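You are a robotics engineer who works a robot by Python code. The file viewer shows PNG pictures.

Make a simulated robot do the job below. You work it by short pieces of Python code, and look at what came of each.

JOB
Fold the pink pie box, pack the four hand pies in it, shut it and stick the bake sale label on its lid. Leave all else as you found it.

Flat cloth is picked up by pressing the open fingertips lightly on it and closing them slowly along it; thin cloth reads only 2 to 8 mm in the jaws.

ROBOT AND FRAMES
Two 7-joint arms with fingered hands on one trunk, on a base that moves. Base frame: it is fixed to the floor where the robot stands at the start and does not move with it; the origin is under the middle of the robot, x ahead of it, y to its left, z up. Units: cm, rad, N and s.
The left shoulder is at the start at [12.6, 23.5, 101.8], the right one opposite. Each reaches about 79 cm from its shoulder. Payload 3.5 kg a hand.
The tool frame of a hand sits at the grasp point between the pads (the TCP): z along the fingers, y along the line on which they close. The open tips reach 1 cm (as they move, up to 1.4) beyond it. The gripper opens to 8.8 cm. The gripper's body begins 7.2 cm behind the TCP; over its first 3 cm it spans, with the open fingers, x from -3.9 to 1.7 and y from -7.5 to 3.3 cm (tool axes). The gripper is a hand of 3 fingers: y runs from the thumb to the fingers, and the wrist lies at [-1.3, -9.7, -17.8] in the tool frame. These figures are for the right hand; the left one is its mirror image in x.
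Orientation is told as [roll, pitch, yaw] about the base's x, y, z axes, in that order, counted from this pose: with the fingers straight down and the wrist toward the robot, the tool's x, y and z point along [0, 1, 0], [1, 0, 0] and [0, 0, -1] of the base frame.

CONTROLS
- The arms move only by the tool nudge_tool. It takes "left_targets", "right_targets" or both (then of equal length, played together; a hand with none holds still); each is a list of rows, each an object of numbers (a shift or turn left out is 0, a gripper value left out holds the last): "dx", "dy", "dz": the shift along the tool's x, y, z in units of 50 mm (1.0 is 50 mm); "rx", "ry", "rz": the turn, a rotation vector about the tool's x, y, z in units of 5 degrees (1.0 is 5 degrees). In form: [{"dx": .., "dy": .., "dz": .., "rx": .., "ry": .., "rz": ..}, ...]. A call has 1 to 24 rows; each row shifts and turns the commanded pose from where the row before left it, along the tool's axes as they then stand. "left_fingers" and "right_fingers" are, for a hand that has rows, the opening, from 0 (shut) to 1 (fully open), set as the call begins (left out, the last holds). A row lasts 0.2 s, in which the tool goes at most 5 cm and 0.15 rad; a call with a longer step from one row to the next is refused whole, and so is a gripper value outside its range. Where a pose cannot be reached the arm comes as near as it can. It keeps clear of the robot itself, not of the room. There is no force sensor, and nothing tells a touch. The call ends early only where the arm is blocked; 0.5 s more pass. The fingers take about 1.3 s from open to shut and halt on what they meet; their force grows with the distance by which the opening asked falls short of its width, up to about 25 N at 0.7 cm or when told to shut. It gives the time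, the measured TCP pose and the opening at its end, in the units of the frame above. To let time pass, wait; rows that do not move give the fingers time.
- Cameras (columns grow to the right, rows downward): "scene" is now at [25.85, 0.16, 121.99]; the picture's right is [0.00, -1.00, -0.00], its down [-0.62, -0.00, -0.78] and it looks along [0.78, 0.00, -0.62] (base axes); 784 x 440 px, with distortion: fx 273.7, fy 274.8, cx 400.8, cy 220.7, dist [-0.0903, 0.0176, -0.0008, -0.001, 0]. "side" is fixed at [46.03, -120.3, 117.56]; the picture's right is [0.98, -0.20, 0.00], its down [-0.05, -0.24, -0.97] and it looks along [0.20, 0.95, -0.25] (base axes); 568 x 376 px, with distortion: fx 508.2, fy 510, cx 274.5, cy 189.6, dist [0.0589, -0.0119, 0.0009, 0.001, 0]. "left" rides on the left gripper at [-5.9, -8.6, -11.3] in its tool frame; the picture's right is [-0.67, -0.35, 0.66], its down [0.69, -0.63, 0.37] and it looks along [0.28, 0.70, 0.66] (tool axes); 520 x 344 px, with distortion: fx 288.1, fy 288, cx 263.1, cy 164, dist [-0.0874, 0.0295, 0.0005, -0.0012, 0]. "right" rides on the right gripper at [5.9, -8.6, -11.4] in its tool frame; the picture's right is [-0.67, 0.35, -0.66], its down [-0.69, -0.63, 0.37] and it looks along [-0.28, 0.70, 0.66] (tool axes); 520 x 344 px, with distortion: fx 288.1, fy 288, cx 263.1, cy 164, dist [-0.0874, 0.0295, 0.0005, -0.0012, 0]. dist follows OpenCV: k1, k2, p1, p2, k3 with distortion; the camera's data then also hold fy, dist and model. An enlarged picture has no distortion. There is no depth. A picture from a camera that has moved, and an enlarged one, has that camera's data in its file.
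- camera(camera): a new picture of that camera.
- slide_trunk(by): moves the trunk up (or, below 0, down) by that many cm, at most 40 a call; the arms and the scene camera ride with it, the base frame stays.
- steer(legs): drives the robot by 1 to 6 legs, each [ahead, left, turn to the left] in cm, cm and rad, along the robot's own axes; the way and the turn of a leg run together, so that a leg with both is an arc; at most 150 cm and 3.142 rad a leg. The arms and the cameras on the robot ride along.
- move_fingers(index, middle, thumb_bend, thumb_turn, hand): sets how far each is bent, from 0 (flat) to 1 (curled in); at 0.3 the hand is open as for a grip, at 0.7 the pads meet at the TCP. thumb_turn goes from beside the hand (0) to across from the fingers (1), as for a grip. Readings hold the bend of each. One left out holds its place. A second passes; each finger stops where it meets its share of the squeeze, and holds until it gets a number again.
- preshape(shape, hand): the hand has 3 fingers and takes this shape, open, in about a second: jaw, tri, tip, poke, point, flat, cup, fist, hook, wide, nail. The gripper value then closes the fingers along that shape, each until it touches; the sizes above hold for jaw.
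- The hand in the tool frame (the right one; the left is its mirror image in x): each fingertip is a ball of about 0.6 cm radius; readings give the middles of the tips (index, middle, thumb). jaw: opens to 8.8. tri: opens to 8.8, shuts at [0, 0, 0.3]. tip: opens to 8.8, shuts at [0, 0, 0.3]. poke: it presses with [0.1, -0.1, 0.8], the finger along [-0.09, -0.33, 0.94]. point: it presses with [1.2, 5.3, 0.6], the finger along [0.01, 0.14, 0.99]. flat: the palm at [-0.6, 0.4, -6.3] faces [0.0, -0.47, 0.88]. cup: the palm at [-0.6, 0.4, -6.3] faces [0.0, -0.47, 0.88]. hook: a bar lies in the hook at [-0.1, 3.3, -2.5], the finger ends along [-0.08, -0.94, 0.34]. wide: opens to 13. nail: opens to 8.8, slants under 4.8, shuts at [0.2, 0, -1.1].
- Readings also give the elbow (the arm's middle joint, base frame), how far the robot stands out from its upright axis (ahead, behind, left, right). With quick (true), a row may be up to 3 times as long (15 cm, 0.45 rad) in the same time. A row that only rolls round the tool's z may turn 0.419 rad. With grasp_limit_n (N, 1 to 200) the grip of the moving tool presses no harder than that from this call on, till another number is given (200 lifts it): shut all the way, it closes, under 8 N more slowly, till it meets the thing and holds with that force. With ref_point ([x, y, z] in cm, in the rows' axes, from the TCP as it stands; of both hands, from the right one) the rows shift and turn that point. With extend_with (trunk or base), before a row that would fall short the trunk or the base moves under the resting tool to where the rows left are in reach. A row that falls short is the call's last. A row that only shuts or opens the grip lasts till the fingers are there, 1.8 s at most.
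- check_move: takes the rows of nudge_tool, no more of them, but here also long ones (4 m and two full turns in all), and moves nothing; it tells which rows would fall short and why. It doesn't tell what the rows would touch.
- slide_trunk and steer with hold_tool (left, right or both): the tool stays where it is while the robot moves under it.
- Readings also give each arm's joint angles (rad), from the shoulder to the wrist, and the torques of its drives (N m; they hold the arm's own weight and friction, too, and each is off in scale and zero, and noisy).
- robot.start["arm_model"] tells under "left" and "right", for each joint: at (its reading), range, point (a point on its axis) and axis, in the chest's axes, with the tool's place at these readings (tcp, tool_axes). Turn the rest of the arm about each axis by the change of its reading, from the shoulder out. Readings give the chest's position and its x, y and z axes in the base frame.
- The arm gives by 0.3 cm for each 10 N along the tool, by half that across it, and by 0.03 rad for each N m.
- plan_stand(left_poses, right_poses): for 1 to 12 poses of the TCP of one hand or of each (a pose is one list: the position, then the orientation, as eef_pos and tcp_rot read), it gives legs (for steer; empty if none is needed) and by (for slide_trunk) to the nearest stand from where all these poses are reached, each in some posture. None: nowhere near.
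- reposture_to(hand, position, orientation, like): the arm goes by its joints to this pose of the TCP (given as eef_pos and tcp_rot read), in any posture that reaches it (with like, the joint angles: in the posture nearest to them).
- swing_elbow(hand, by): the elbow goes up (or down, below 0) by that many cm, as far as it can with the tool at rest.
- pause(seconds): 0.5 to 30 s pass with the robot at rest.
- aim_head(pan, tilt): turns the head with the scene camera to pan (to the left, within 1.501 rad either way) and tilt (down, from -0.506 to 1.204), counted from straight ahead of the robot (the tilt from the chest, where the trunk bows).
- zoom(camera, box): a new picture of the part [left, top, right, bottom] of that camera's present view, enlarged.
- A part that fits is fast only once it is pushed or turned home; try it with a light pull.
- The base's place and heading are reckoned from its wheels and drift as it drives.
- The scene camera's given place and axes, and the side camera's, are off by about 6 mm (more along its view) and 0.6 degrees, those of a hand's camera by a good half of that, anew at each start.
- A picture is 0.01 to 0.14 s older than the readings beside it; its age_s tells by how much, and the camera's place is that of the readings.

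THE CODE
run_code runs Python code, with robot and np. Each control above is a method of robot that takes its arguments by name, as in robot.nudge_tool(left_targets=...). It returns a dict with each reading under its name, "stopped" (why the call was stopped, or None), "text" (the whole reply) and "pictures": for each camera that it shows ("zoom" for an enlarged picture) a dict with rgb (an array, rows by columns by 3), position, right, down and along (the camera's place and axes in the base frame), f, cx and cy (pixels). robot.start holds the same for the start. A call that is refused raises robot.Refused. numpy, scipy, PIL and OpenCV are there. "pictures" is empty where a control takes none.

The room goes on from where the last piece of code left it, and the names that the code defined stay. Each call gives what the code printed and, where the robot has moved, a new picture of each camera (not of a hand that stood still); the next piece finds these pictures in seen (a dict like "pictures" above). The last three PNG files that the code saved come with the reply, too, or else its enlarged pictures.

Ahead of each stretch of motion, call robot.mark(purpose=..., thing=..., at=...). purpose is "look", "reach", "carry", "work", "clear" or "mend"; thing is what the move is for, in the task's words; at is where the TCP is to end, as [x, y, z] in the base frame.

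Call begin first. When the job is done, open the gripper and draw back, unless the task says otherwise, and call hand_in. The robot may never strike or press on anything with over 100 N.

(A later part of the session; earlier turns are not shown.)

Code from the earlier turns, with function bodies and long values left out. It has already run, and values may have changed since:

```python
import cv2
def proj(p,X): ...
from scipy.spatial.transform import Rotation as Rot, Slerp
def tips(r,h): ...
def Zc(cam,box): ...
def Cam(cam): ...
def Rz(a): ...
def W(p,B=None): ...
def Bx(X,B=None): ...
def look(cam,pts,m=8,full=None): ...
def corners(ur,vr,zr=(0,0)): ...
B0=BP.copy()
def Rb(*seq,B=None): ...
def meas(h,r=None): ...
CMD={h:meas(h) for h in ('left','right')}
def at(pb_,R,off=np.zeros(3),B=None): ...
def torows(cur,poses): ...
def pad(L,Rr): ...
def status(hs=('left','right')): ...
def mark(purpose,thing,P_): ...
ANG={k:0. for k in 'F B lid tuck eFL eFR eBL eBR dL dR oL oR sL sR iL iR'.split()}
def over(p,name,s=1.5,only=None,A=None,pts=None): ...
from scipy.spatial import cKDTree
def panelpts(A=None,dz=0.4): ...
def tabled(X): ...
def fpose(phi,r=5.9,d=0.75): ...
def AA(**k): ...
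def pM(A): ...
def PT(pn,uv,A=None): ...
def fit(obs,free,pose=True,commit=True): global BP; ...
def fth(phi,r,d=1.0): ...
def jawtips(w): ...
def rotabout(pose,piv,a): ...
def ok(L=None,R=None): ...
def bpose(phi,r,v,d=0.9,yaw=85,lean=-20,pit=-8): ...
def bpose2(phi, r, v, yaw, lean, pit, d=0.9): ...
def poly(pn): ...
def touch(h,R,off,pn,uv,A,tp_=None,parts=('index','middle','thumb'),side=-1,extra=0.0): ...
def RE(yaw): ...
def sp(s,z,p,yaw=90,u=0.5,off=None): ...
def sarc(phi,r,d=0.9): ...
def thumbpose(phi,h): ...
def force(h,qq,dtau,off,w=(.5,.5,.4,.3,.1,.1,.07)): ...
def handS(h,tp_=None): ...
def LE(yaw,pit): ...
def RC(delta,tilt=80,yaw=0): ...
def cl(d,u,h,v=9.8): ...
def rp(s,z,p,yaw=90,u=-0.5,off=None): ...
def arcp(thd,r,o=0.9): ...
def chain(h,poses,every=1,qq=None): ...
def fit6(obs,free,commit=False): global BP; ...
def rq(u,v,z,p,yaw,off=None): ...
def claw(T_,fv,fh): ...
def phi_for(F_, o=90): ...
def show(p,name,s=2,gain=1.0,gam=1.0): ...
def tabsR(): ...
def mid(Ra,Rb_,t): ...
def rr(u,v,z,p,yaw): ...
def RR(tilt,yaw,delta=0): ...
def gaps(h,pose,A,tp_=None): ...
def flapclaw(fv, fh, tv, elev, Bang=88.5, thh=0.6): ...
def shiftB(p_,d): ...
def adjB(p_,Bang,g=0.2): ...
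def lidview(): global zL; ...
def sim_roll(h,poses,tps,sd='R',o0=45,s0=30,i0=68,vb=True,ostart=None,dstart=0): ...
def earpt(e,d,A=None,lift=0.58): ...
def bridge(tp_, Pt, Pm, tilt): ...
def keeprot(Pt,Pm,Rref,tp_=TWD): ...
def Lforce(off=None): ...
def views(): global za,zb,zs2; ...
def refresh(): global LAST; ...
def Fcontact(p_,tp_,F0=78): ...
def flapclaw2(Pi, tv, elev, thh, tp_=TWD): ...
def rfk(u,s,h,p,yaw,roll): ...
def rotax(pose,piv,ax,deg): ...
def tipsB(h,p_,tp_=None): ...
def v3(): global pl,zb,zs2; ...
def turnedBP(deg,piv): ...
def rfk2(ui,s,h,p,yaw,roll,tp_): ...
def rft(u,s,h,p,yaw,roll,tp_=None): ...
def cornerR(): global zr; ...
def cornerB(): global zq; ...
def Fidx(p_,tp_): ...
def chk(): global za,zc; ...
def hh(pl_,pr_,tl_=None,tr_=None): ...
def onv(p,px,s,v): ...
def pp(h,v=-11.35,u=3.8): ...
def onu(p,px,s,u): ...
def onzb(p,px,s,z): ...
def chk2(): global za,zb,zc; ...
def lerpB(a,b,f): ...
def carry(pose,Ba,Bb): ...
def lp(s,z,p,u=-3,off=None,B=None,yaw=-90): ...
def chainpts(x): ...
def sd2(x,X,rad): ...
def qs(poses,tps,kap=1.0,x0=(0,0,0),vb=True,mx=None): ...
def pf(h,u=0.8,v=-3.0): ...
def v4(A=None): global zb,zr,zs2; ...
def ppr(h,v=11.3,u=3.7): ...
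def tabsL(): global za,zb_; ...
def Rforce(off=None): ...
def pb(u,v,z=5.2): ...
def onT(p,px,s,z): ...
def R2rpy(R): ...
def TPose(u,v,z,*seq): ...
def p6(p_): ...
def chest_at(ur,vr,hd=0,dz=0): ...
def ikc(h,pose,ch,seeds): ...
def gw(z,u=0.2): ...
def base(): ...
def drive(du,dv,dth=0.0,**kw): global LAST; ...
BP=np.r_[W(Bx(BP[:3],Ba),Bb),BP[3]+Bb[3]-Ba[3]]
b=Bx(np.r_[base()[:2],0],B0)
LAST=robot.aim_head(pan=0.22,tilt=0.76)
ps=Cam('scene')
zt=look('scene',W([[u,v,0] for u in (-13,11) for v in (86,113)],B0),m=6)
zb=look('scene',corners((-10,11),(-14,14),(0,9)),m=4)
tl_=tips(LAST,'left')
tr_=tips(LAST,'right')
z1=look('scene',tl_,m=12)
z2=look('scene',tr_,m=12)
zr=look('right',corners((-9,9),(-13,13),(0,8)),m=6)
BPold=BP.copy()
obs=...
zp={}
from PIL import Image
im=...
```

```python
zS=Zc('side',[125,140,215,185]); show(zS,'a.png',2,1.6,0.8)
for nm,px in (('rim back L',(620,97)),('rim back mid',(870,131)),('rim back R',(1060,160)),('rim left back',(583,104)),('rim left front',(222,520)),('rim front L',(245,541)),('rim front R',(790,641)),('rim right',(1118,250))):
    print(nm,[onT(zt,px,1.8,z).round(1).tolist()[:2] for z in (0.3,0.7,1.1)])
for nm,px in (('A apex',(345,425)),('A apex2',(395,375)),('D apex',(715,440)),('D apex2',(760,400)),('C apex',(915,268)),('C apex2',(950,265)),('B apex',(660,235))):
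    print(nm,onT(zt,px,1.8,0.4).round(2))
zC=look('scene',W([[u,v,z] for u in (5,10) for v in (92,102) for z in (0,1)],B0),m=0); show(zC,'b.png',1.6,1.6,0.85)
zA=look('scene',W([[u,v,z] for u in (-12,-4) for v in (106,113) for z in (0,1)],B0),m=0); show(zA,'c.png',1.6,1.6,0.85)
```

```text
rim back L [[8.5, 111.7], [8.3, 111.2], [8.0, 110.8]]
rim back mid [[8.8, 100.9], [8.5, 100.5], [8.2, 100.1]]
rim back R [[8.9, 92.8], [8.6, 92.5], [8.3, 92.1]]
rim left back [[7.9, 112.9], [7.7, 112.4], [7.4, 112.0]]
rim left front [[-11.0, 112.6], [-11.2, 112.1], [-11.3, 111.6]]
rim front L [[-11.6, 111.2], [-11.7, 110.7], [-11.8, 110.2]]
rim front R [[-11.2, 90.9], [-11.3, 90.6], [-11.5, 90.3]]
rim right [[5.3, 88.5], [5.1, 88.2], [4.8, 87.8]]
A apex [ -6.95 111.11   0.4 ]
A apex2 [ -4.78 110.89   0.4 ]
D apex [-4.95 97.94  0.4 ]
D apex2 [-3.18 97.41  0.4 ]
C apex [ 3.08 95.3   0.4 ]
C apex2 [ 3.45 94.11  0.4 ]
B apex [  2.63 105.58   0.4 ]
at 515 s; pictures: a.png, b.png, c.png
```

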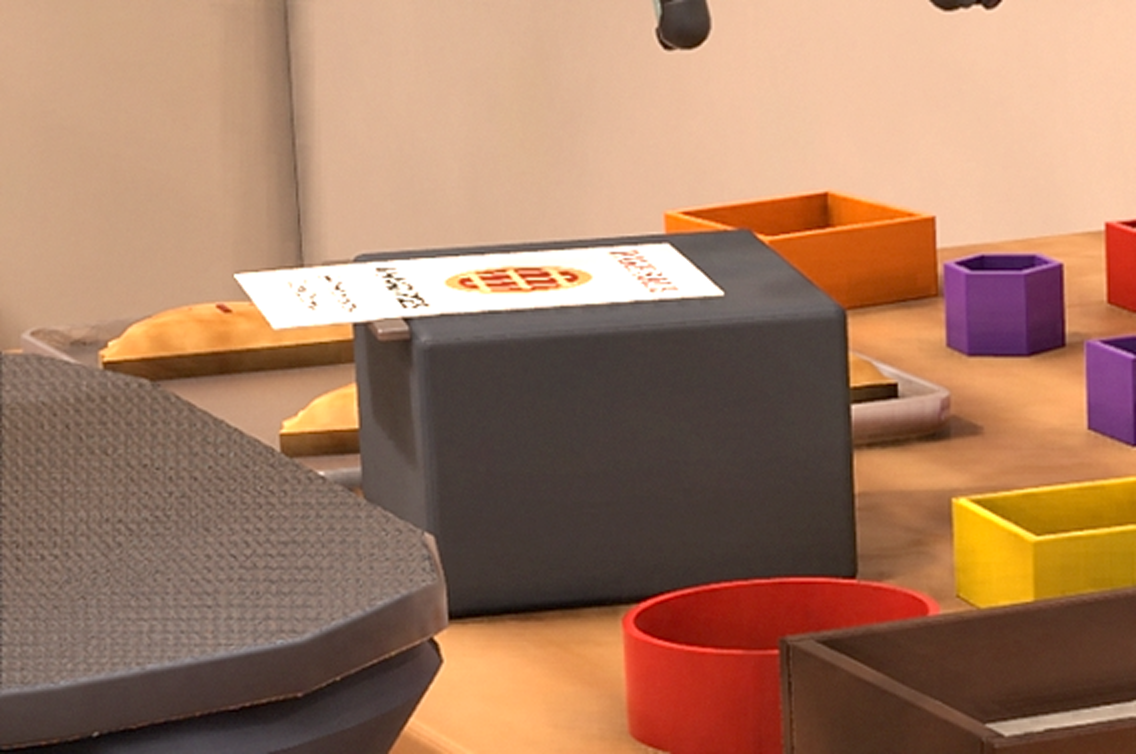

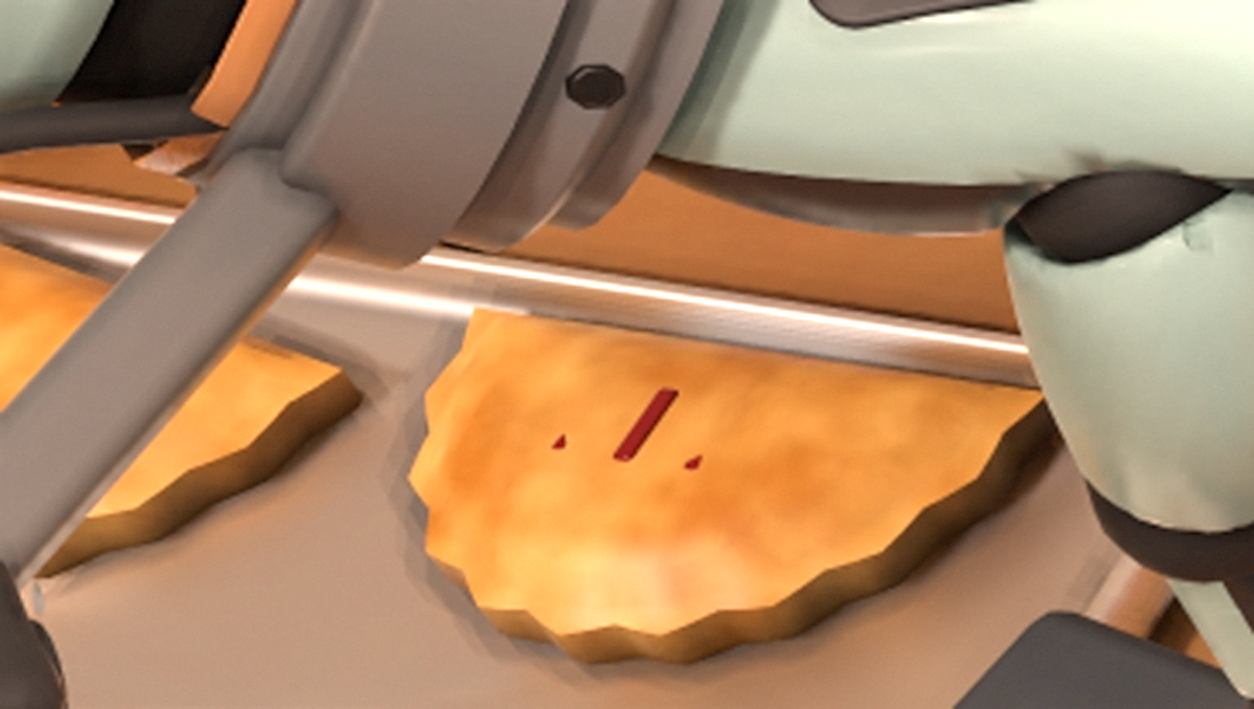

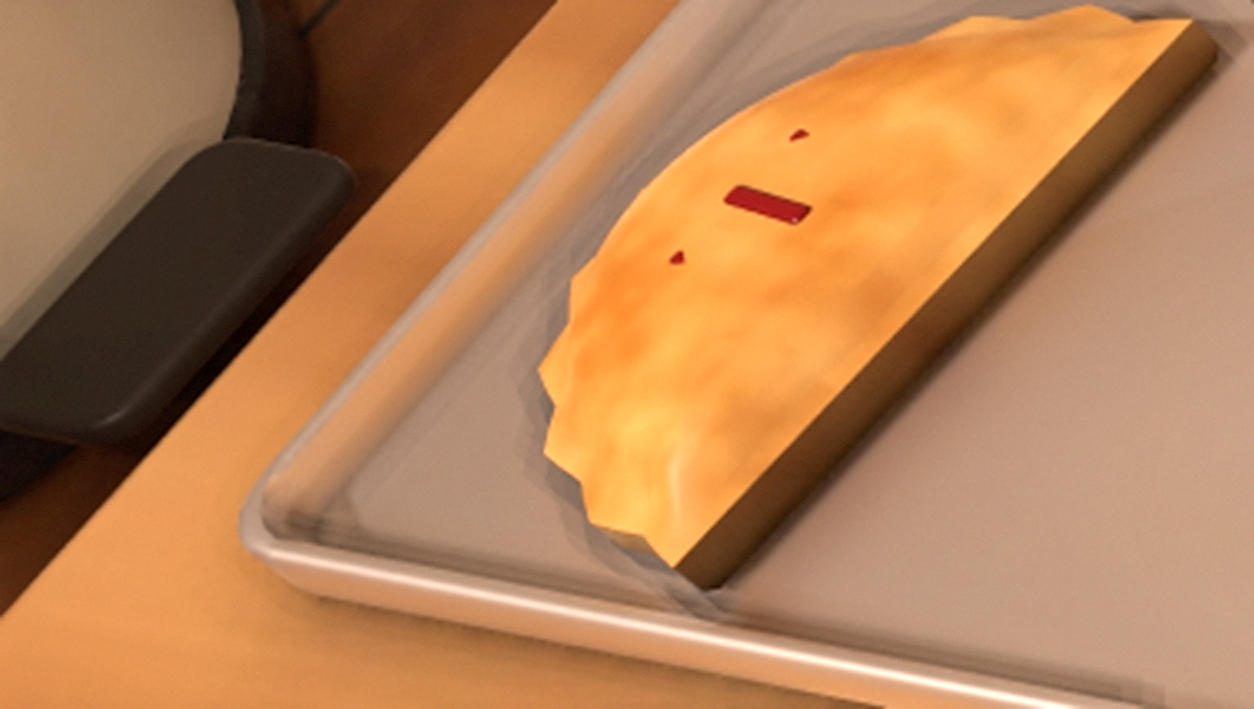

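```python
ANG.update(B=89.5,eFL=90,eBL=90,eFR=90,eBR=90)
PP,PN=panelpts(ANG,0.25); PN=np.array(PN); mk=~np.isin(PN,['base','eFL','eBL','eFR','eBR']); treeB=cKDTree(PP[mk])
tpR=jawtips(5.2)*[-1,1,1]; SL,radL,nmL=handS('left',tpR)
def hclear(u,v,yaw,roll=0,z=1.1):
    R_=Rz(-BP[3])@Rb('y',0,'z',yaw); 
    if roll: R_=R_@Rot.from_euler('y',roll,degrees=True).as_matrix()
    X=np.array([u,v,z])+SL@R_.T; d=treeB.query(X)[0]-radL
    low=X[:,2]<7.2; out=((np.abs(X[:,0])>7.5)|(np.abs(X[:,1])>11))&low
    return -1 if out.any() else d.min()
for yaw in (-90,-75,-60,-45,-30,-15):
    print('yaw',yaw)
    for u in (4,3,2,1,0,-1,-2,-3,-4):
        print('%3d '%u+''.join('#' if hclear(u,v,yaw)>0.7 else ('+' if hclear(u,v,yaw)>0.35 else '.') for v in np.arange(9,-9.1,-0.5)))
seeds=[[1.5,0.9,-2.1,1.3,0.2,1.0,0.7],[1.2,0.3,-1.8,1.0,0.2,0.5,1.0],[1.5,0.0,-1.8,0.8,1.0,-0.5,0.5]]
ch=(np.array(LAST['chest position']),np.array(LAST['chest axes']).T)
for yaw in (-90,-60,-45,-30,-15):
    print(yaw,[(lambda r:(round(r[1],1),r[0].round(1).tolist()))(ikc('left',at([u,v,1.1],Rb('z',yaw)),ch,seeds)) for u,v in ((2,-6),(-2,5))])
```

```text
yaw -90
  4 .....................................
  3 .....................................
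  2 .....................................
  1 .....+++++++++++++++++++++++++.......
  0 .....+#######################+.......
 -1 .....+#######################+.......
 -2 .....+#######################+.......
 -3 .....+#######################+.......
 -4 .....+#######################+.......
yaw -75
  4 .....................................
  3 .....+########################+......
  2 .....+########################+......
  1 .....+########################+......
  0 .....+########################+......
 -1 .....+########################+......
 -2 .....+########################+......
 -3 .....+########################+......
 -4 .....+########################+......
yaw -60
  4 .....................................
  3 ....+++++++++++++++++++++++++++......
  2 ....+#########################+......
  1 ....+#########################+......
  0 ....+#########################+......
 -1 ....+#########################+......
 -2 ....+#########################+......
 -3 ....+#########################+......
 -4 ....+#########################+......
yaw -45
  4 .....................................
  3 .....................................
  2 ...+###########################+.....
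  1 ...+###########################+.....
  0 ...+###########################+.....
 -1 ...+###########################+.....
 -2 ...+###########################+.....
 -3 ...+###########################+.....
 -4 ...+++++++++++++++++++++++++++++.....
yaw -30
  4 .....................................
  3 .....................................
  2 ..++++++++++++++++++++++++++++++++...
  1 ..+##############################+...
  0 ..+##############################+...
 -1 ..+##############################+...
 -2 ..+##############################+...
 -3 ..+##############################+...
 -4 .....................................
yaw -15
  4 .....................................
  3 .....................................
  2 .....................................
  1 .##################################..
  0 .##################################..
 -1 .##################################..
 -2 .##################################..
 -3 .++++++++++++++++++++++++++++++++++..
 -4 .....................................
-90 [(3.7, [1.5, -0.4, -1.6, 0.5, -1.4, 0.6, 2.4]), (0.0, [1.7, -0.1, -2.0, 1.1, -0.9, 0.3, 2.5])]
-60 [(2.9, [1.5, -0.4, -1.6, 0.6, 1.3, -0.6, 0.6]), (0.0, [1.7, -0.1, -1.9, 1.2, 1.1, -0.6, 1.3])]
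-45 [(3.2, [1.5, -0.4, -1.6, 0.7, 1.1, -0.8, 1.1]), (0.0, [1.5, -0.1, -1.7, 1.3, 1.0, -1.0, 1.6])]
-30 [(3.8, [1.5, -0.4, -1.6, 0.8, 1.0, -0.9, 1.5]), (0.0, [1.4, -0.1, -1.6, 1.2, 0.9, -1.3, 1.8])]
-15 [(4.7, [1.5, -0.4, -1.6, 0.8, 1.0, -1.1, 1.8]), (0.0, [1.5, -0.2, -1.6, 1.1, 1.1, -1.5, 2.1])]
at 515 s; pictures: none, as the robot has not moved
```

```python
print(ch[0],Bx(ch[0],B0),ch[1].round(3).tolist())
def pie_from(p1,p2,side):
    p1=np.array(p1);p2=np.array(p2); m=(p1+p2)/2; t=(p2-p1)/np.linalg.norm(p2-p1); n=np.array([-t[1],t[0]])*side
    return m,n
PIES={}
for nm,a,b,sd_ in (('A',(375,537),(557,342),1),('D',(723,577),(918,389),1),('B',(675,117),(838,172),-1),('C',(884,153),(1080,180),-1)):
    m,n=pie_from(onT(zt,a,1.8,0.5)[:2],onT(zt,b,1.8,0.5)[:2],sd_); PIES[nm]=(m,n)
    y=n if nm in 'AD' else -n; print(nm,m.round(2),n.round(2),'yaw',round(np.degrees(np.arctan2(y[1],y[0])),1))
def gpose(nm,z,dy=0,dx=0.15):
    m,n=PIES[nm]; y=n if nm in 'AD' else -n; yaw=np.degrees(np.arctan2(y[1],y[0])); c=m+2.03*n+dy*y-dx*np.array([-y[1],y[0]])
    return TPose(c[0],c[1],z,'z',yaw)
seedsP=[[1.6,1.9,-1.8,1.0,-0.3,0.5,2.0],[1.5,1.9,-1.8,1.0,1.0,-0.5,0.5],[1.5,1.9,-1.8,1.0,-1.0,0.8,2.0]]
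tests=[at([u,v,z],Rb('z',yaw)) for u,v,z,yaw in ((2,-6,1.1,-60),(2,-6,10,-60),(-3,-6,1.1,-60),(-3,-6,10,-60))]
for ur,vr,hd,dz in ((-45.6,41.2,-0.8,0),(-45.6,41.2,-0.8,-8),(-45.6,41.2,-8,0),(-45.6,41.2,-14,0),(-47,41.2,-14,0),(-45.6,38,-8,0)):
    c_=chest_at(ur,vr,hd,dz)
    rb=[ikc('left',p_,c_,seeds) for p_ in tests]; rp_=[ikc('left',gpose(k,1.0),c_,seedsP) for k in 'ABCD']
    print((ur,vr,hd,dz),[(round(r[1],1),round(r[0][1],2),round(r[0][3],1)) for r in rb],[(round(r[1],1),round(r[0][1],1),round(r[0][3],1)) for r in rp_])
r=robot.check_move(left_targets=torows(CMD['left'],[TPose(-6,50,15,'z',-60),at([0,8,13],Rb('z',-60)),at([2,-6,10],Rb('z',-60)),tests[0]])); print(r['text'][:700])
```

```text
[ 24.1   -0.61 116.39] [-44.733  41.279  38.2  ] [[0.926, -0.359, 0.116], [0.356, 0.934, 0.044], [-0.125, 0.0, 0.992]]
A [ -6.54 106.37] [0.09 1.  ] yaw 85.0
D [-5.69 93.22] [0.27 0.96] yaw 74.6
B [  7.23 104.66] [-0.99  0.16] yaw -9.3
C [ 7.87 95.44] [-1.   -0.02] yaw 1.4
(-45.6, 41.2, -0.8, 0) [(2.9, -0.37, 0.6), (0.9, -0.37, 0.6), (1.9, -0.37, 0.8), (0.0, -0.37, 0.8)] [(0.0, 1.5, 1.3), (0.0, 1.2, 0.4), (0.0, 1.4, 1.2), (0.0, 1.5, 1.7)]
(-45.6, 41.2, -0.8, -8) [(1.1, -0.37, 0.6), (0.0, -0.36, 0.6), (0.1, -0.37, 0.8), (0.0, -0.26, 0.9)] [(0.0, 1.7, 1.5), (0.0, 1.4, 0.8), (0.0, 1.6, 1.4), (0.0, 1.7, 1.9)]
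(-45.6, 41.2, -8, 0) [(0.6, -0.37, 0.5), (0.0, -0.24, 0.7), (0.0, -0.34, 0.7), (0.0, -0.2, 1.0)] [(0.0, 1.7, 1.4), (0.0, 1.4, 0.6), (0.0, 1.6, 1.3), (0.0, 1.7, 1.8)]
(-45.6, 41.2, -14, 0) [(0.0, -0.21, 0.7), (0.0, -0.07, 1.0), (0.0, -0.17, 0.9), (0.0, -0.06, 1.2)] [(0.0, 1.7, 1.4), (0.0, 1.5, 0.7), (0.0, 1.7, 1.4), (0.0, 1.8, 1.9)]
(-47, 41.2, -14, 0) [(0.0, -0.23, 0.6), (0.0, -0.08, 0.9), (0.0, -0.17, 0.9), (0.0, -0.07, 1.1)] [(0.0, 1.7, 1.4), (0.0, 1.4, 0.6), (0.0, 1.7, 1.3), (0.0, 1.8, 1.8)]
(-45.6, 38, -8, 0) [(0.0, -0.22, 0.8), (0.0, -0.1, 1.0), (0.0, -0.19, 1.0), (0.0, -0.08, 1.2)] [(0.0, 1.6, 1.2), (0.6, 1.2, 0.2), (0.0, 1.6, 1.2), (0.0, 1.7, 1.7)]
left hand would fall short: row 2, 3, 4 (row 2: the arm would meet the robot's body; short by 8.7 cm and 0.0 rad; no clear posture reaches the last pose from here; it does with the base 0.0 cm ahead and -10.0 to the left; with extend_with the robot looks for a place from which the rows are in reach)
left fingertips at the last pose, as now bent (base frame): [[77.1, -21.2, 78.9], [78.0, -20.1, 78.9], [71.3, -15.5, 78.9]]
at 515 s; pictures: scene, side
```

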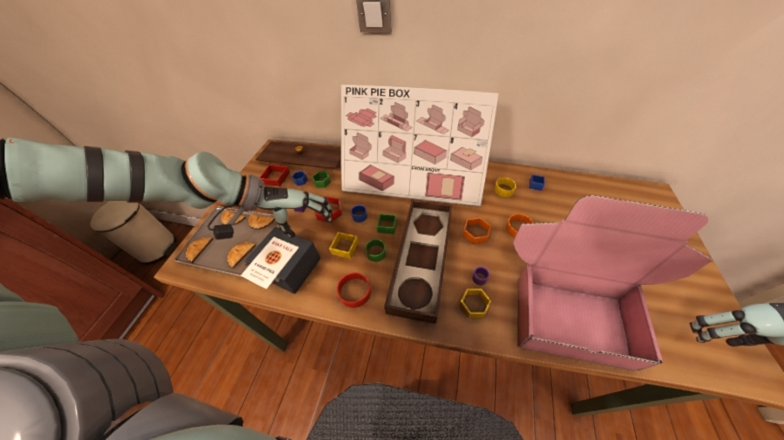

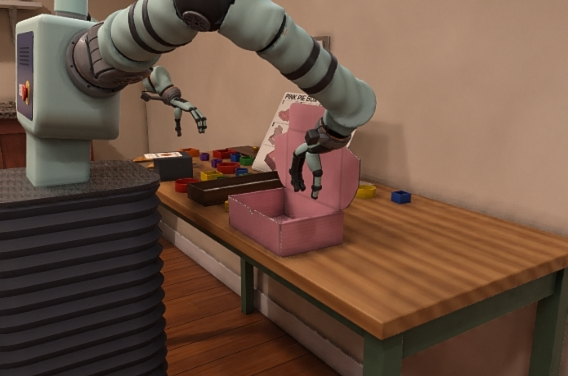

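```python
import inspect
ps=Cam('scene'); show(ps,'a.png',2)
pd=Cam('side'); show(pd,'b.png',2)
pl=Cam('left'); show(pl,'c.png',2)
status(); print(LAST['text'])
```

```text
left tcp [ 0.99 57.85 15.75] err [0. 0. 0.] [0. 0. 0.] w 6.86 bend [0.39, 0.39, 0.39, 0.98]
   tips [[3.0, 54.36, 16.21], [4.03, 55.17, 16.13], [-1.4, 60.99, 14.74]] tq [7.36, -0.36, 4.68, -0.95, 0.14, -0.01, 0.11] q [1.98, 1.69, -2.37, 2.05, -0.4, 0.39, 1.63] elb [-26.  79.  49.]
right tcp [ -5.12 -16.01  14.45] err [0. 0. 0.] [0. 0. 0.] w 3.56 bend [0.54, 0.53, 0.54, 1.0]
   tips [[-5.64, -13.59, 14.28], [-4.25, -13.47, 14.28], [-4.94, -18.61, 14.07]] tq [4.02, 0.96, 4.44, -1.13, 0.22, 0.29, -0.02] q [1.71, 1.86, -2.15, 1.7, -0.88, 1.32, 0.81] elb [-28. -25.  47.]
time: 514.6
left_eef_pos: [51.94, 41.41, 93.94]
left_tcp_rot: [-0.045, -0.183, -0.589]
left_width: 6.86
left_shape: jaw
left_bend: [0.39, 0.39, 0.39, 0.98]
left_fingertips: [[-0.46, 4.02, 0.3], [0.85, 3.97, 0.31], [-0.03, -4.06, 0.28]]
left_joint angles: [1.979, 1.688, -2.368, 2.053, -0.403, 0.387, 1.634]
left_joint torques: [7.36, -0.36, 4.68, -0.95, 0.14, -0.01, 0.11]
left_elbow: [19.42, 52.21, 126.97]
right_eef_pos: [70.9, -30.24, 92.64]
right_tcp_rot: [-0.001, -0.053, 1.924]
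right_width: 3.56
right_shape: jaw
right_bend: [0.54, 0.53, 0.54, 1.0]
right_fingertips: [[0.49, 2.42, 0.3], [-0.9, 2.52, 0.3], [-0.15, -2.62, 0.24]]
right_joint angles: [1.712, 1.861, -2.152, 1.703, -0.876, 1.319, 0.812]
right_joint torques: [4.02, 0.96, 4.44, -1.13, 0.22, 0.29, -0.02]
right_elbow: [52.27, -46.14, 125.45]
trunk travel left (down, up): [-24.0, 21.4]
robot x, y, heading: [23.31, -0.98, 0.365]
stands out: [46.8, 25.5, 58.3, 60.9]
chest position: [24.1, -0.61, 116.39]
chest axes: [[0.9262, 0.3559, -0.1246], [-0.3586, 0.9335, 0.0003], [0.1164, 0.0444, 0.9922]]
head pan, tilt: [0.222, 0.759]
at 515 s; pictures: a.png, b.png, c.png
```

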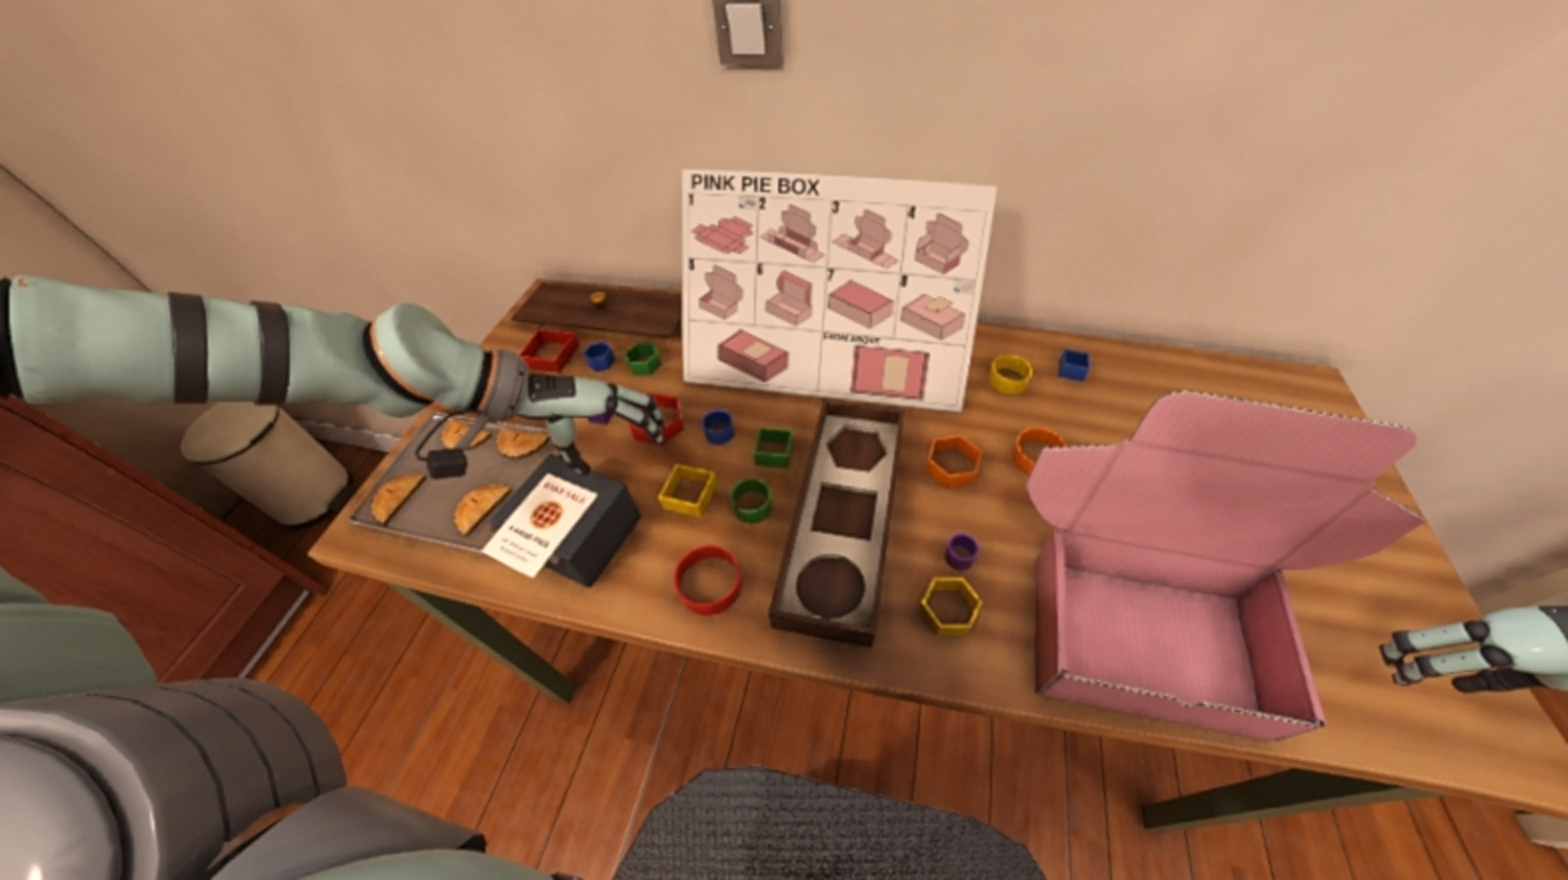

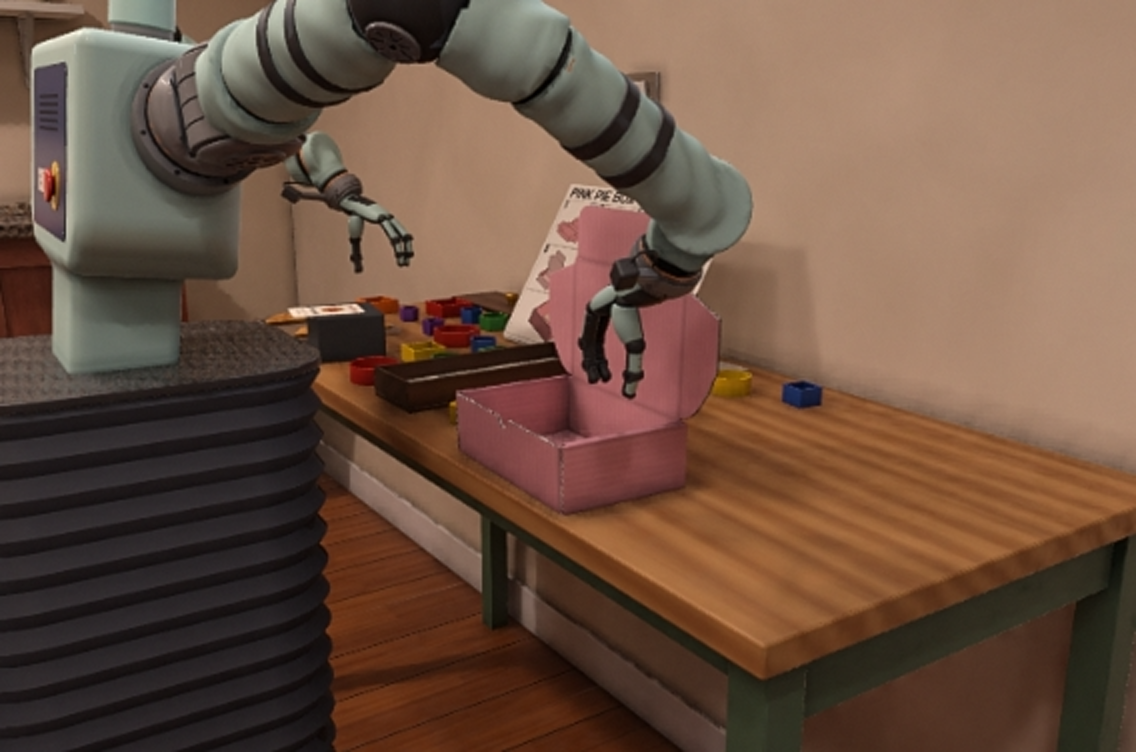

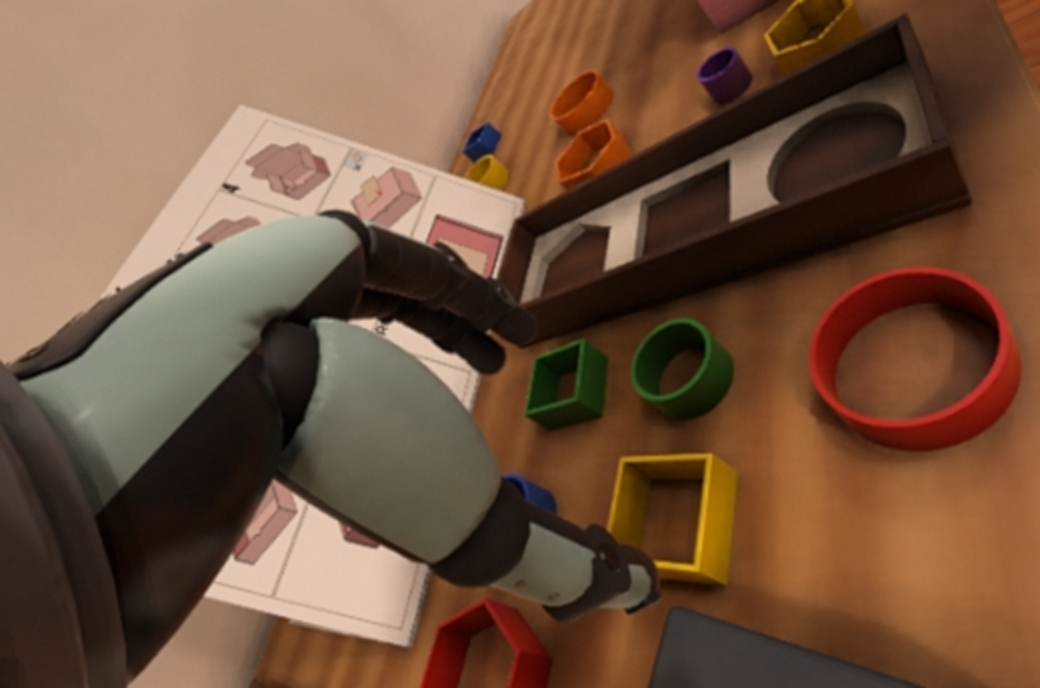

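```python
def BPose(u,v,z,*seq): return at([u,v,z],Rb(*seq,B=BP),B=BP)
P=[gpose(n,0.9) for n in 'ABCD']+[gpose('A',13),gpose('B',13)]+[BPose(0,-6,1.2,'z',-60),BPose(0,-6,13,'z',-60),BPose(0,6,1.2,'z',-60),BPose(0,6,13,'z',-60),BPose(-2,-6,1.2,'z',-40),BPose(-2,-6,13,'z',-40)]
r=robot.plan_stand(left_poses=[p6(p) for p in P]); print(r['text'])
for sub in [P[:6],P[6:],P[:10]]:
    print(robot.plan_stand(left_poses=[p6(p) for p in sub])['text'].split('\n')[0])
print(seeds, seedsP)
print({k:(v if k!='joints' else None) for k,v in robot.start['arm_model']['left'].items()} if isinstance(robot.start['arm_model']['left'],dict) else robot.start['arm_model']['left'])
```

```text
legs: [[7.5, 7.5, 0.0], [0.0, 0.0, -0.524]]
by: -10.0
legs: [[0.0, 7.5, 0.0]]
legs: [[7.5, -15.0, 0.0]]
legs: [[7.5, 0.0, 0.0], [0.0, 0.0, -0.262]]
[[1.5, 0.9, -2.1, 1.3, 0.2, 1.0, 0.7], [1.2, 0.3, -1.8, 1.0, 0.2, 0.5, 1.0], [1.5, 0.0, -1.8, 0.8, 1.0, -0.5, 0.5]] [[1.6, 1.9, -1.8, 1.0, -0.3, 0.5, 2.0], [1.5, 1.9, -1.8, 1.0, 1.0, -0.5, 0.5], [1.5, 1.9, -1.8, 1.0, -1.0, 0.8, 2.0]]
{'at': [1.45875, 1.72857, -0.42062, 2.12895, 2.25985, -1.9354, 1.50238], 'range': [[-1.15192, 2.96706], [-0.40143, 2.56563], [-2.56563, 2.56563], [0.03491, 2.51327], [-2.86234, 2.86234], [-2.86234, 2.86234], [-3.00197, 3.00197]], 'point': [[3.58, 17.2, 0.05], [5.55, 23.42, 1.75], [6.81, 32.0, 4.27], [11.19, 51.13, 12.48], [15.51, 45.97, 19.32], [22.33, 31.07, 29.77], [26.86, 31.07, 26.64]], 'axis': [[0.0014, -0.9551, -0.2964], [0.1083, -0.2945, 0.9495], [-0.1394, -0.9502, -0.2788], [0.8543, 0.0269, -0.519], [-0.3508, 0.7667, -0.5377], [-0.9022, -0.06, -0.4272], [-0.8232, -0.001, 0.5677]], 'slides': [False, False, False, False, False, False, False], 'tcp': [37.14, 29.82, 15.95], 'tool_axes': [[-0.0011, 1.0, 0.0002], [0.9488, 0.001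, 0.3158], [0.3158, 0.0005, -0.9488]]}
at 515 s; pictures: scene, side
```

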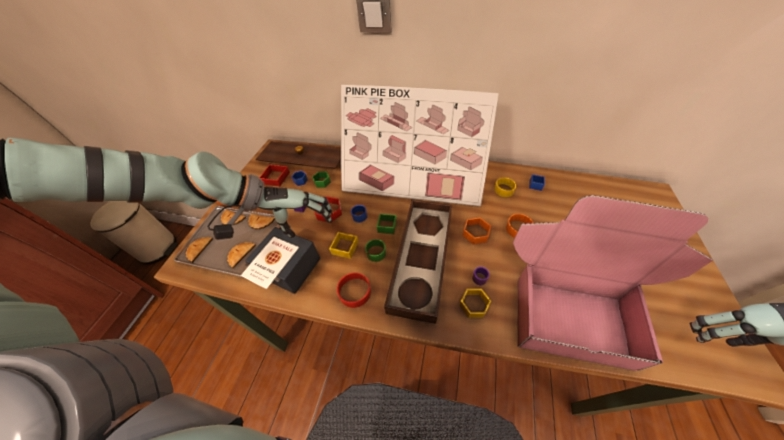

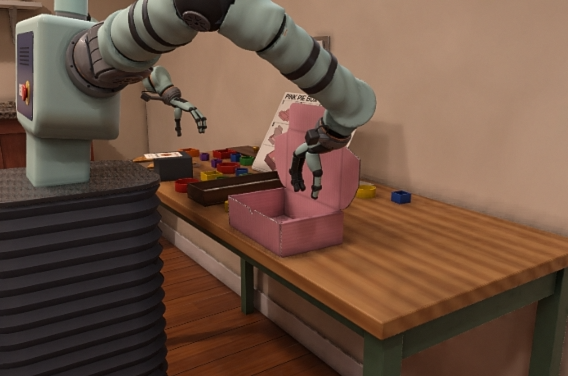

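```python
def standB(u,v,hd):
    o=W([u,v,0],B0); return np.r_[o[:2],0,B0[3]+np.radians(hd)]
def nowB():
    b=base(); return np.r_[b[:2],0,b[2]]
def test_stand(u,v,hd,poses,h='left',full=False):
    Bc=standB(u,v,hd); Bn=nowB()
    mp=[carry(p,Bc,Bn) for p in poses]
    t=robot.check_move(**{h+'_targets':torows(CMD[h],mp)})['text']
    return t if full else t.split('\n')[0]
def trip(nm,pl):
    g=gpose(nm,0.9); up=gpose(nm,13)
    mid=TPose(2,60,15,'z',-10)
    return [up,g,up,mid,BPose(pl[0],pl[1],13,'z',pl[2]),BPose(pl[0],pl[1],1.2,'z',pl[2]),BPose(pl[0],pl[1],13,'z',pl[2]),mid]
for st in [(-45.6,41.2,-15),(-45.6,41.2,-25),(-45.6,35,-15),(-45.6,46,-25),(-43,41,-15)]:
    print(st)
    for nm,pl in [('A',(0,-6,-65)),('B',(0,-6,-65))]:
        print('  ',nm,test_stand(*st,trip(nm,pl))[:420])
```

```text
(-45.6, 41.2, -15)
   A every row is in reach
   B left hand would fall short: row 5, 6, 7, 8 (row 5: joint 1, 2 at its end (1 is at the shoulder); short by 42.5 cm and 0.785 rad; another posture of the arm reaches the last pose; with extend_with the robot looks for a place from which the rows are in reach)
(-45.6, 41.2, -25)
   A every row is in reach
   B every row is in reach
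(-45.6, 35, -15)
   A every row is in reach
   B left hand would fall short: row 1, 2, 3 (row 1: the arm is stretched; short by 0.7 cm and 0.017 rad; another posture of the arm reaches the last pose; with extend_with the robot looks for a place from which the rows are in reach)
(-45.6, 46, -25)
   A left hand would fall short: row 4, 5, 6, 7, 8 (row 4: joint 2, 4 at its end (1 is at the shoulder); short by 15.3 cm and 0.524 rad; another posture of the arm reaches the last pose; with extend_with the robot looks for a place from which the rows are in reach)
   B every row is in reach
(-43, 41, -15)
   A every row is in reach
   B every row is in reach
at 515 s; pictures: scene, side
```

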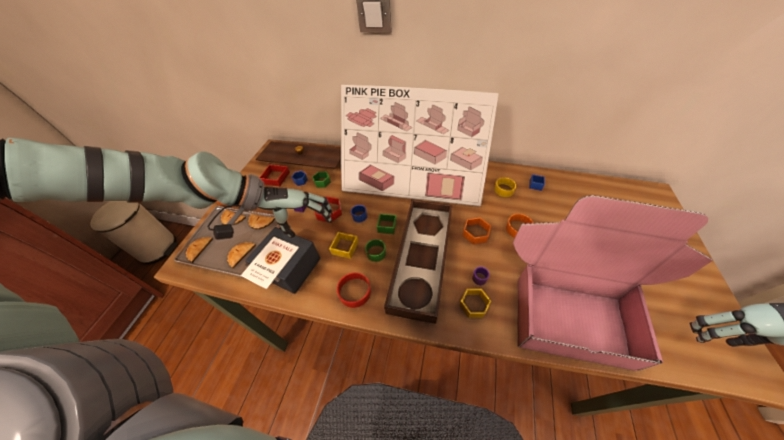

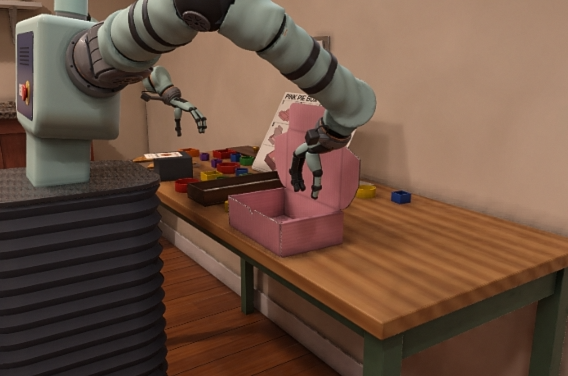

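```python
for w in [3.5,4.0,4.5,5.2,6,6.9,8]: print(w,np.round(jawtips(w),2).tolist())
print(SL.shape, radL.shape if hasattr(radL,'shape') else radL); print(np.round(np.c_[SL,radL][::max(1,len(SL)//40)],1))
```

```text
3.5 [[0.51, 2.33, 0.63], [-0.87, 2.33, 0.58], [0.0, -2.4, 0.48]]
4.0 [[0.51, 2.58, 0.64], [-0.87, 2.58, 0.59], [0.0, -2.64, 0.49]]
4.5 [[0.51, 2.82, 0.64], [-0.87, 2.82, 0.59], [0.0, -2.88, 0.49]]
5.2 [[0.51, 3.17, 0.63], [-0.87, 3.17, 0.58], [0.0, -3.22, 0.48]]
6 [[0.51, 3.57, 0.59], [-0.87, 3.57, 0.54], [0.0, -3.61, 0.44]]
6.9 [[0.51, 4.01, 0.53], [-0.87, 4.01, 0.48], [0.0, -4.05, 0.38]]
8 [[0.51, 4.55, 0.41], [-0.87, 4.55, 0.36], [0.0, -4.58, 0.26]]
(61, 3) (61,)
[[  1.3  -9.7 -17.8   5. ]
 [  1.3  -6.9 -14.1   3.7]
 [ -5.9  -8.6 -11.9   2.2]
 [ -2.   -6.  -12.    0.7]
 [ -3.8  -7.2 -12.2   0.7]
 [ -5.5  -8.5 -12.5   0.7]
 [ -1.6  -4.8 -11.3   1. ]
 [ -1.3  -3.6 -12.2   1. ]
 [ -0.2  -2.8 -12.8   1. ]
 [  1.3  -2.5 -13.    1. ]
 [  2.7  -2.8 -12.8   1. ]
 [  3.8  -3.6 -12.2   1. ]
 [  4.2  -4.8 -11.3   1. ]
 [  3.8  -6.  -10.4   1. ]
 [  2.7  -6.8  -9.8   1. ]
 [  1.3  -7.1  -9.6   1. ]
 [ -0.2  -6.8  -9.8   1. ]
 [ -1.3  -6.  -10.4   1. ]
 [  2.   -3.8  -9.9   1.5]
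 [  1.9  -2.2  -9.2   1.4]
 [  1.8  -0.5  -8.4   1.2]
 [  1.6   1.1  -7.7   1. ]
 [  1.5   2.7  -7.    0.9]
 [ -0.   -3.8  -9.9   1.5]
 [ -0.2  -2.3  -9.    1.4]
 [ -0.5  -0.8  -8.2   1.2]
 [ -0.8   0.7  -7.3   1. ]
 [ -1.    2.2  -6.4   0.9]
 [ -1.    2.2  -6.4   0.7]
 [ -0.9   2.7  -5.6   0.7]
 [ -0.9   3.2  -4.9   0.7]
 [ -0.8   3.6  -4.1   0.7]
 [ -0.8   4.1  -3.4   0.7]
 [ -0.8   4.1  -3.4   0.7]
 [ -0.7   3.9  -2.6   0.7]
 [ -0.7   3.7  -1.8   0.6]
 [ -0.6   3.5  -1.    0.6]
 [ -0.6   3.4  -0.2   0.6]
 [ -0.5   3.2   0.6   0.6]
 [  1.5   2.7  -7.    0.7]
 [  1.4   3.1  -6.1   0.7]
 [  1.3   3.6  -5.1   0.7]
 [  1.3   4.   -4.2   0.7]
 [  1.2   4.5  -3.3   0.7]
 [  1.2   4.5  -3.3   0.7]
 [  1.1   4.2  -2.5   0.7]
 [  1.1   3.9  -1.7   0.6]
 [  1.    3.7  -1.    0.6]
 [  0.9   3.4  -0.2   0.6]
 [  0.9   3.2   0.6   0.6]
 [ -0.   -2.4  -7.7   1.3]
 [ -0.   -2.6  -6.9   1.2]
 [ -0.   -2.8  -6.1   1.2]
 [ -0.   -3.   -5.2   1.1]
 [ -0.   -3.3  -4.4   1. ]
 [ -0.   -3.3  -4.4   0.8]
 [ -0.   -3.2  -3.4   0.8]
 [ -0.   -3.2  -2.5   0.8]
 [ -0.   -3.2  -1.5   0.8]
 [ -0.   -3.2  -0.5   0.7]
 [ -0.   -3.2   0.5   0.7]]
at 515 s; pictures: none, as the robot has not moved
```

```python
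def piepoly(u,v,yaw,kind,n=13):
    y=np.array([np.cos(np.radians(yaw)),np.sin(np.radians(yaw))]); nn=y if kind in 'AD' else -y
    m=np.array([u,v])-2.03*nn; t=np.array([-nn[1],nn[0]]); a=np.linspace(0,np.pi,n)
    return m,nn,m+4.05*(np.outer(np.cos(a),t)+np.outer(np.sin(a),nn))
def dpie(X,m,nn):
    X=np.atleast_2d(X)-m; t=np.array([-nn[1],nn[0]]); a=X@nn; b=X@t; r=np.hypot(a,b)
    d_out=np.where(a>=0,np.maximum(r-4.05,-a),np.hypot(np.maximum(np.abs(b)-4.05,0),a))
    return d_out
def outl(m,nn,P):
    t=np.array([-nn[1],nn[0]]); return np.vstack([P,m+np.outer(np.linspace(-4.05,4.05,9),t)])
# hand clearance table
us=np.arange(-5,4.01,0.5); vs=np.arange(-9,9.01,0.5); ys=np.arange(-90,-14,7.5)
HC=np.array([[[hclear(u,v,y) for y in ys] for v in vs] for u in us])
from scipy.interpolate import RegularGridInterpolator as RGI
hcf=RGI((us,vs,ys),HC,bounds_error=False,fill_value=-1)
def score(x,order,det=False):
    x=x.reshape(4,3); ms=[]; PP_=[piepoly(*x[i],order[i]) for i in range(4)]
    for i in range(4):
        m,nn,P=PP_[i]; ms.append(float(hcf(x[i])[0])-0.1)
        ms+= [P[:,0].min()+6.7,7.3-P[:,0].max()+0.2,10.3-np.abs(P[:,1]).max()]
        y=np.array([np.cos(np.radians(x[i,2])),np.sin(np.radians(x[i,2]))]); xx=np.array([-y[1],y[0]])
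        T_=np.array([x[i,:2]+3.05*y-0.5*xx,x[i,:2]+3.05*y+0.9*xx,x[i,:2]-3.1*y])
        for j in range(i):
            mj,nj,Pj=PP_[j]
            ms.append(min(dpie(outl(m,nn,P),mj,nj).min(),dpie(outl(mj,nj,Pj),m,nn).min()))
            ms.append(dpie(T_,mj,nj).min()-0.6+0.2)
    ms=np.array(ms)
    return ms if det else -(-np.log(np.sum(np.exp(-8*ms)))/8)
from scipy.optimize import differential_evolution, minimize
import time as _t
res_={}
rng=np.random.default_rng(0)
for order,yr in [('DABC',(-80,-40))]:
    t0=_t.time(); best=[]
    while _t.time()-t0<40:
        x0=np.c_[rng.uniform(-3,2,4),rng.permutation([-5.5,-2,2,6]),rng.uniform(*yr,4)].ravel()
        s=minimize(score,x0,args=(order,),method='SLSQP',bounds=[(-5,4),(-9,9),yr]*4,options=dict(maxiter=40,eps=0.02))
        best.append((s.fun,s.x))
    best.sort(key=lambda a:a[0]); print(order,len(best))
    for f_,x in best[:5]: print(round(score(x,order,True).min(),2),x.reshape(4,3).round(1).tolist())
```

```text
DABC 40
0.72 [[3.0, 1.2, -65.2], [-1.3, 6.2, -72.2], [-3.4, -3.6, -40.0], [2.3, -5.6, -74.7]]
0.55 [[-1.8, 6.0, -77.8], [2.6, 1.6, -71.3], [2.3, -5.8, -57.0], [-3.4, -2.8, -48.0]]
0.54 [[-1.6, 6.3, -79.0], [2.8, 1.7, -59.4], [2.4, -5.7, -71.8], [-3.6, -3.0, -41.2]]
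0.53 [[-1.5, -0.4, -75.8], [-0.4, -6.1, -52.1], [-3.6, 6.7, -40.0], [2.4, 6.5, -63.4]]
0.51 [[-1.2, 1.1, -53.0], [3.4, -2.2, -67.5], [-3.4, 7.1, -48.3], [-2.9, -5.8, -63.4]]
at 515 s; pictures: none, as the robot has not moved
```

```python
def drawlay(x,order,s=20):
    x=np.array(x).reshape(4,3); im=np.full((int(17*s),int(24*s),3),255,np.uint8)
    f=lambda P:np.c_[(12-np.atleast_2d(P)[:,1])*s,(8.5-np.atleast_2d(P)[:,0])*s].astype(np.int32)
    cv2.polylines(im,[f(np.array([[7.47,10.95],[7.47,-10.95],[-7.47,-10.95],[-7.47,10.95]]))],True,(200,80,120),2)
    for i in range(4):
        m,nn,P=piepoly(*x[i],order[i]); cv2.fillPoly(im,[f(P)],(230,160,60)); cv2.putText(im,order[i],tuple(int(a) for a in f(x[i,:2])[0]),0,.7,(0,0,0),2)
    for i in range(4):
        y=np.array([np.cos(np.radians(x[i,2])),np.sin(np.radians(x[i,2]))]); xx=np.array([-y[1],y[0]])
        for k,T_ in enumerate([x[i,:2]+3.05*y-0.5*xx,x[i,:2]+3.05*y+0.9*xx,x[i,:2]-3.1*y]): cv2.circle(im,tuple(int(a) for a in f(T_)[0]),int(.6*s),[(255,0,0),(0,150,0),(0,0,255),(0,0,0)][i],1)
    return im
t0=_t.time()
while _t.time()-t0<50:
    x0=np.c_[rng.uniform(-3,2,4),rng.permutation([-5.5,-2,2,6]),rng.uniform(-80,-40,4)].ravel()
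    s=minimize(score,x0,args=('DABC',),method='SLSQP',bounds=[(-5,4),(-9,9),(-80,-40)]*4,options=dict(maxiter=50,eps=0.02))
    best.append((s.fun,s.x))
best.sort(key=lambda a:a[0])
for f_,x in best[:6]: print(round(score(x,order,True).min(),2),x.reshape(4,3).round(1).tolist())
ims=[drawlay(x,'DABC') for f_,x in best[:6]]
Image.fromarray(np.vstack([np.hstack(ims[:3]),np.hstack(ims[3:])])).save('a.png')
```

```text
0.74 [[2.5, -5.7, -57.4], [3.1, 2.6, -67.5], [-2.8, -1.5, -65.2], [-3.1, 6.8, -45.0]]
0.72 [[3.0, 1.2, -65.2], [-1.3, 6.2, -72.2], [-3.4, -3.6, -40.0], [2.3, -5.6, -74.7]]
0.67 [[-1.5, 6.3, -77.0], [3.0, 2.1, -75.0], [2.2, -5.5, -54.3], [-2.7, -1.7, -69.0]]
0.68 [[-1.5, 6.3, -73.8], [3.0, 2.4, -75.0], [-3.0, -1.4, -61.1], [2.2, -5.7, -70.2]]
0.64 [[-1.4, 5.3, -43.8], [3.1, 1.5, -70.9], [-3.3, -2.6, -49.0], [2.3, -5.8, -67.5]]
0.63 [[-1.5, 5.7, -57.1], [3.3, 2.5, -67.5], [-2.9, -1.3, -65.2], [2.1, -5.8, -61.5]]
at 515 s; pictures: a.png
```

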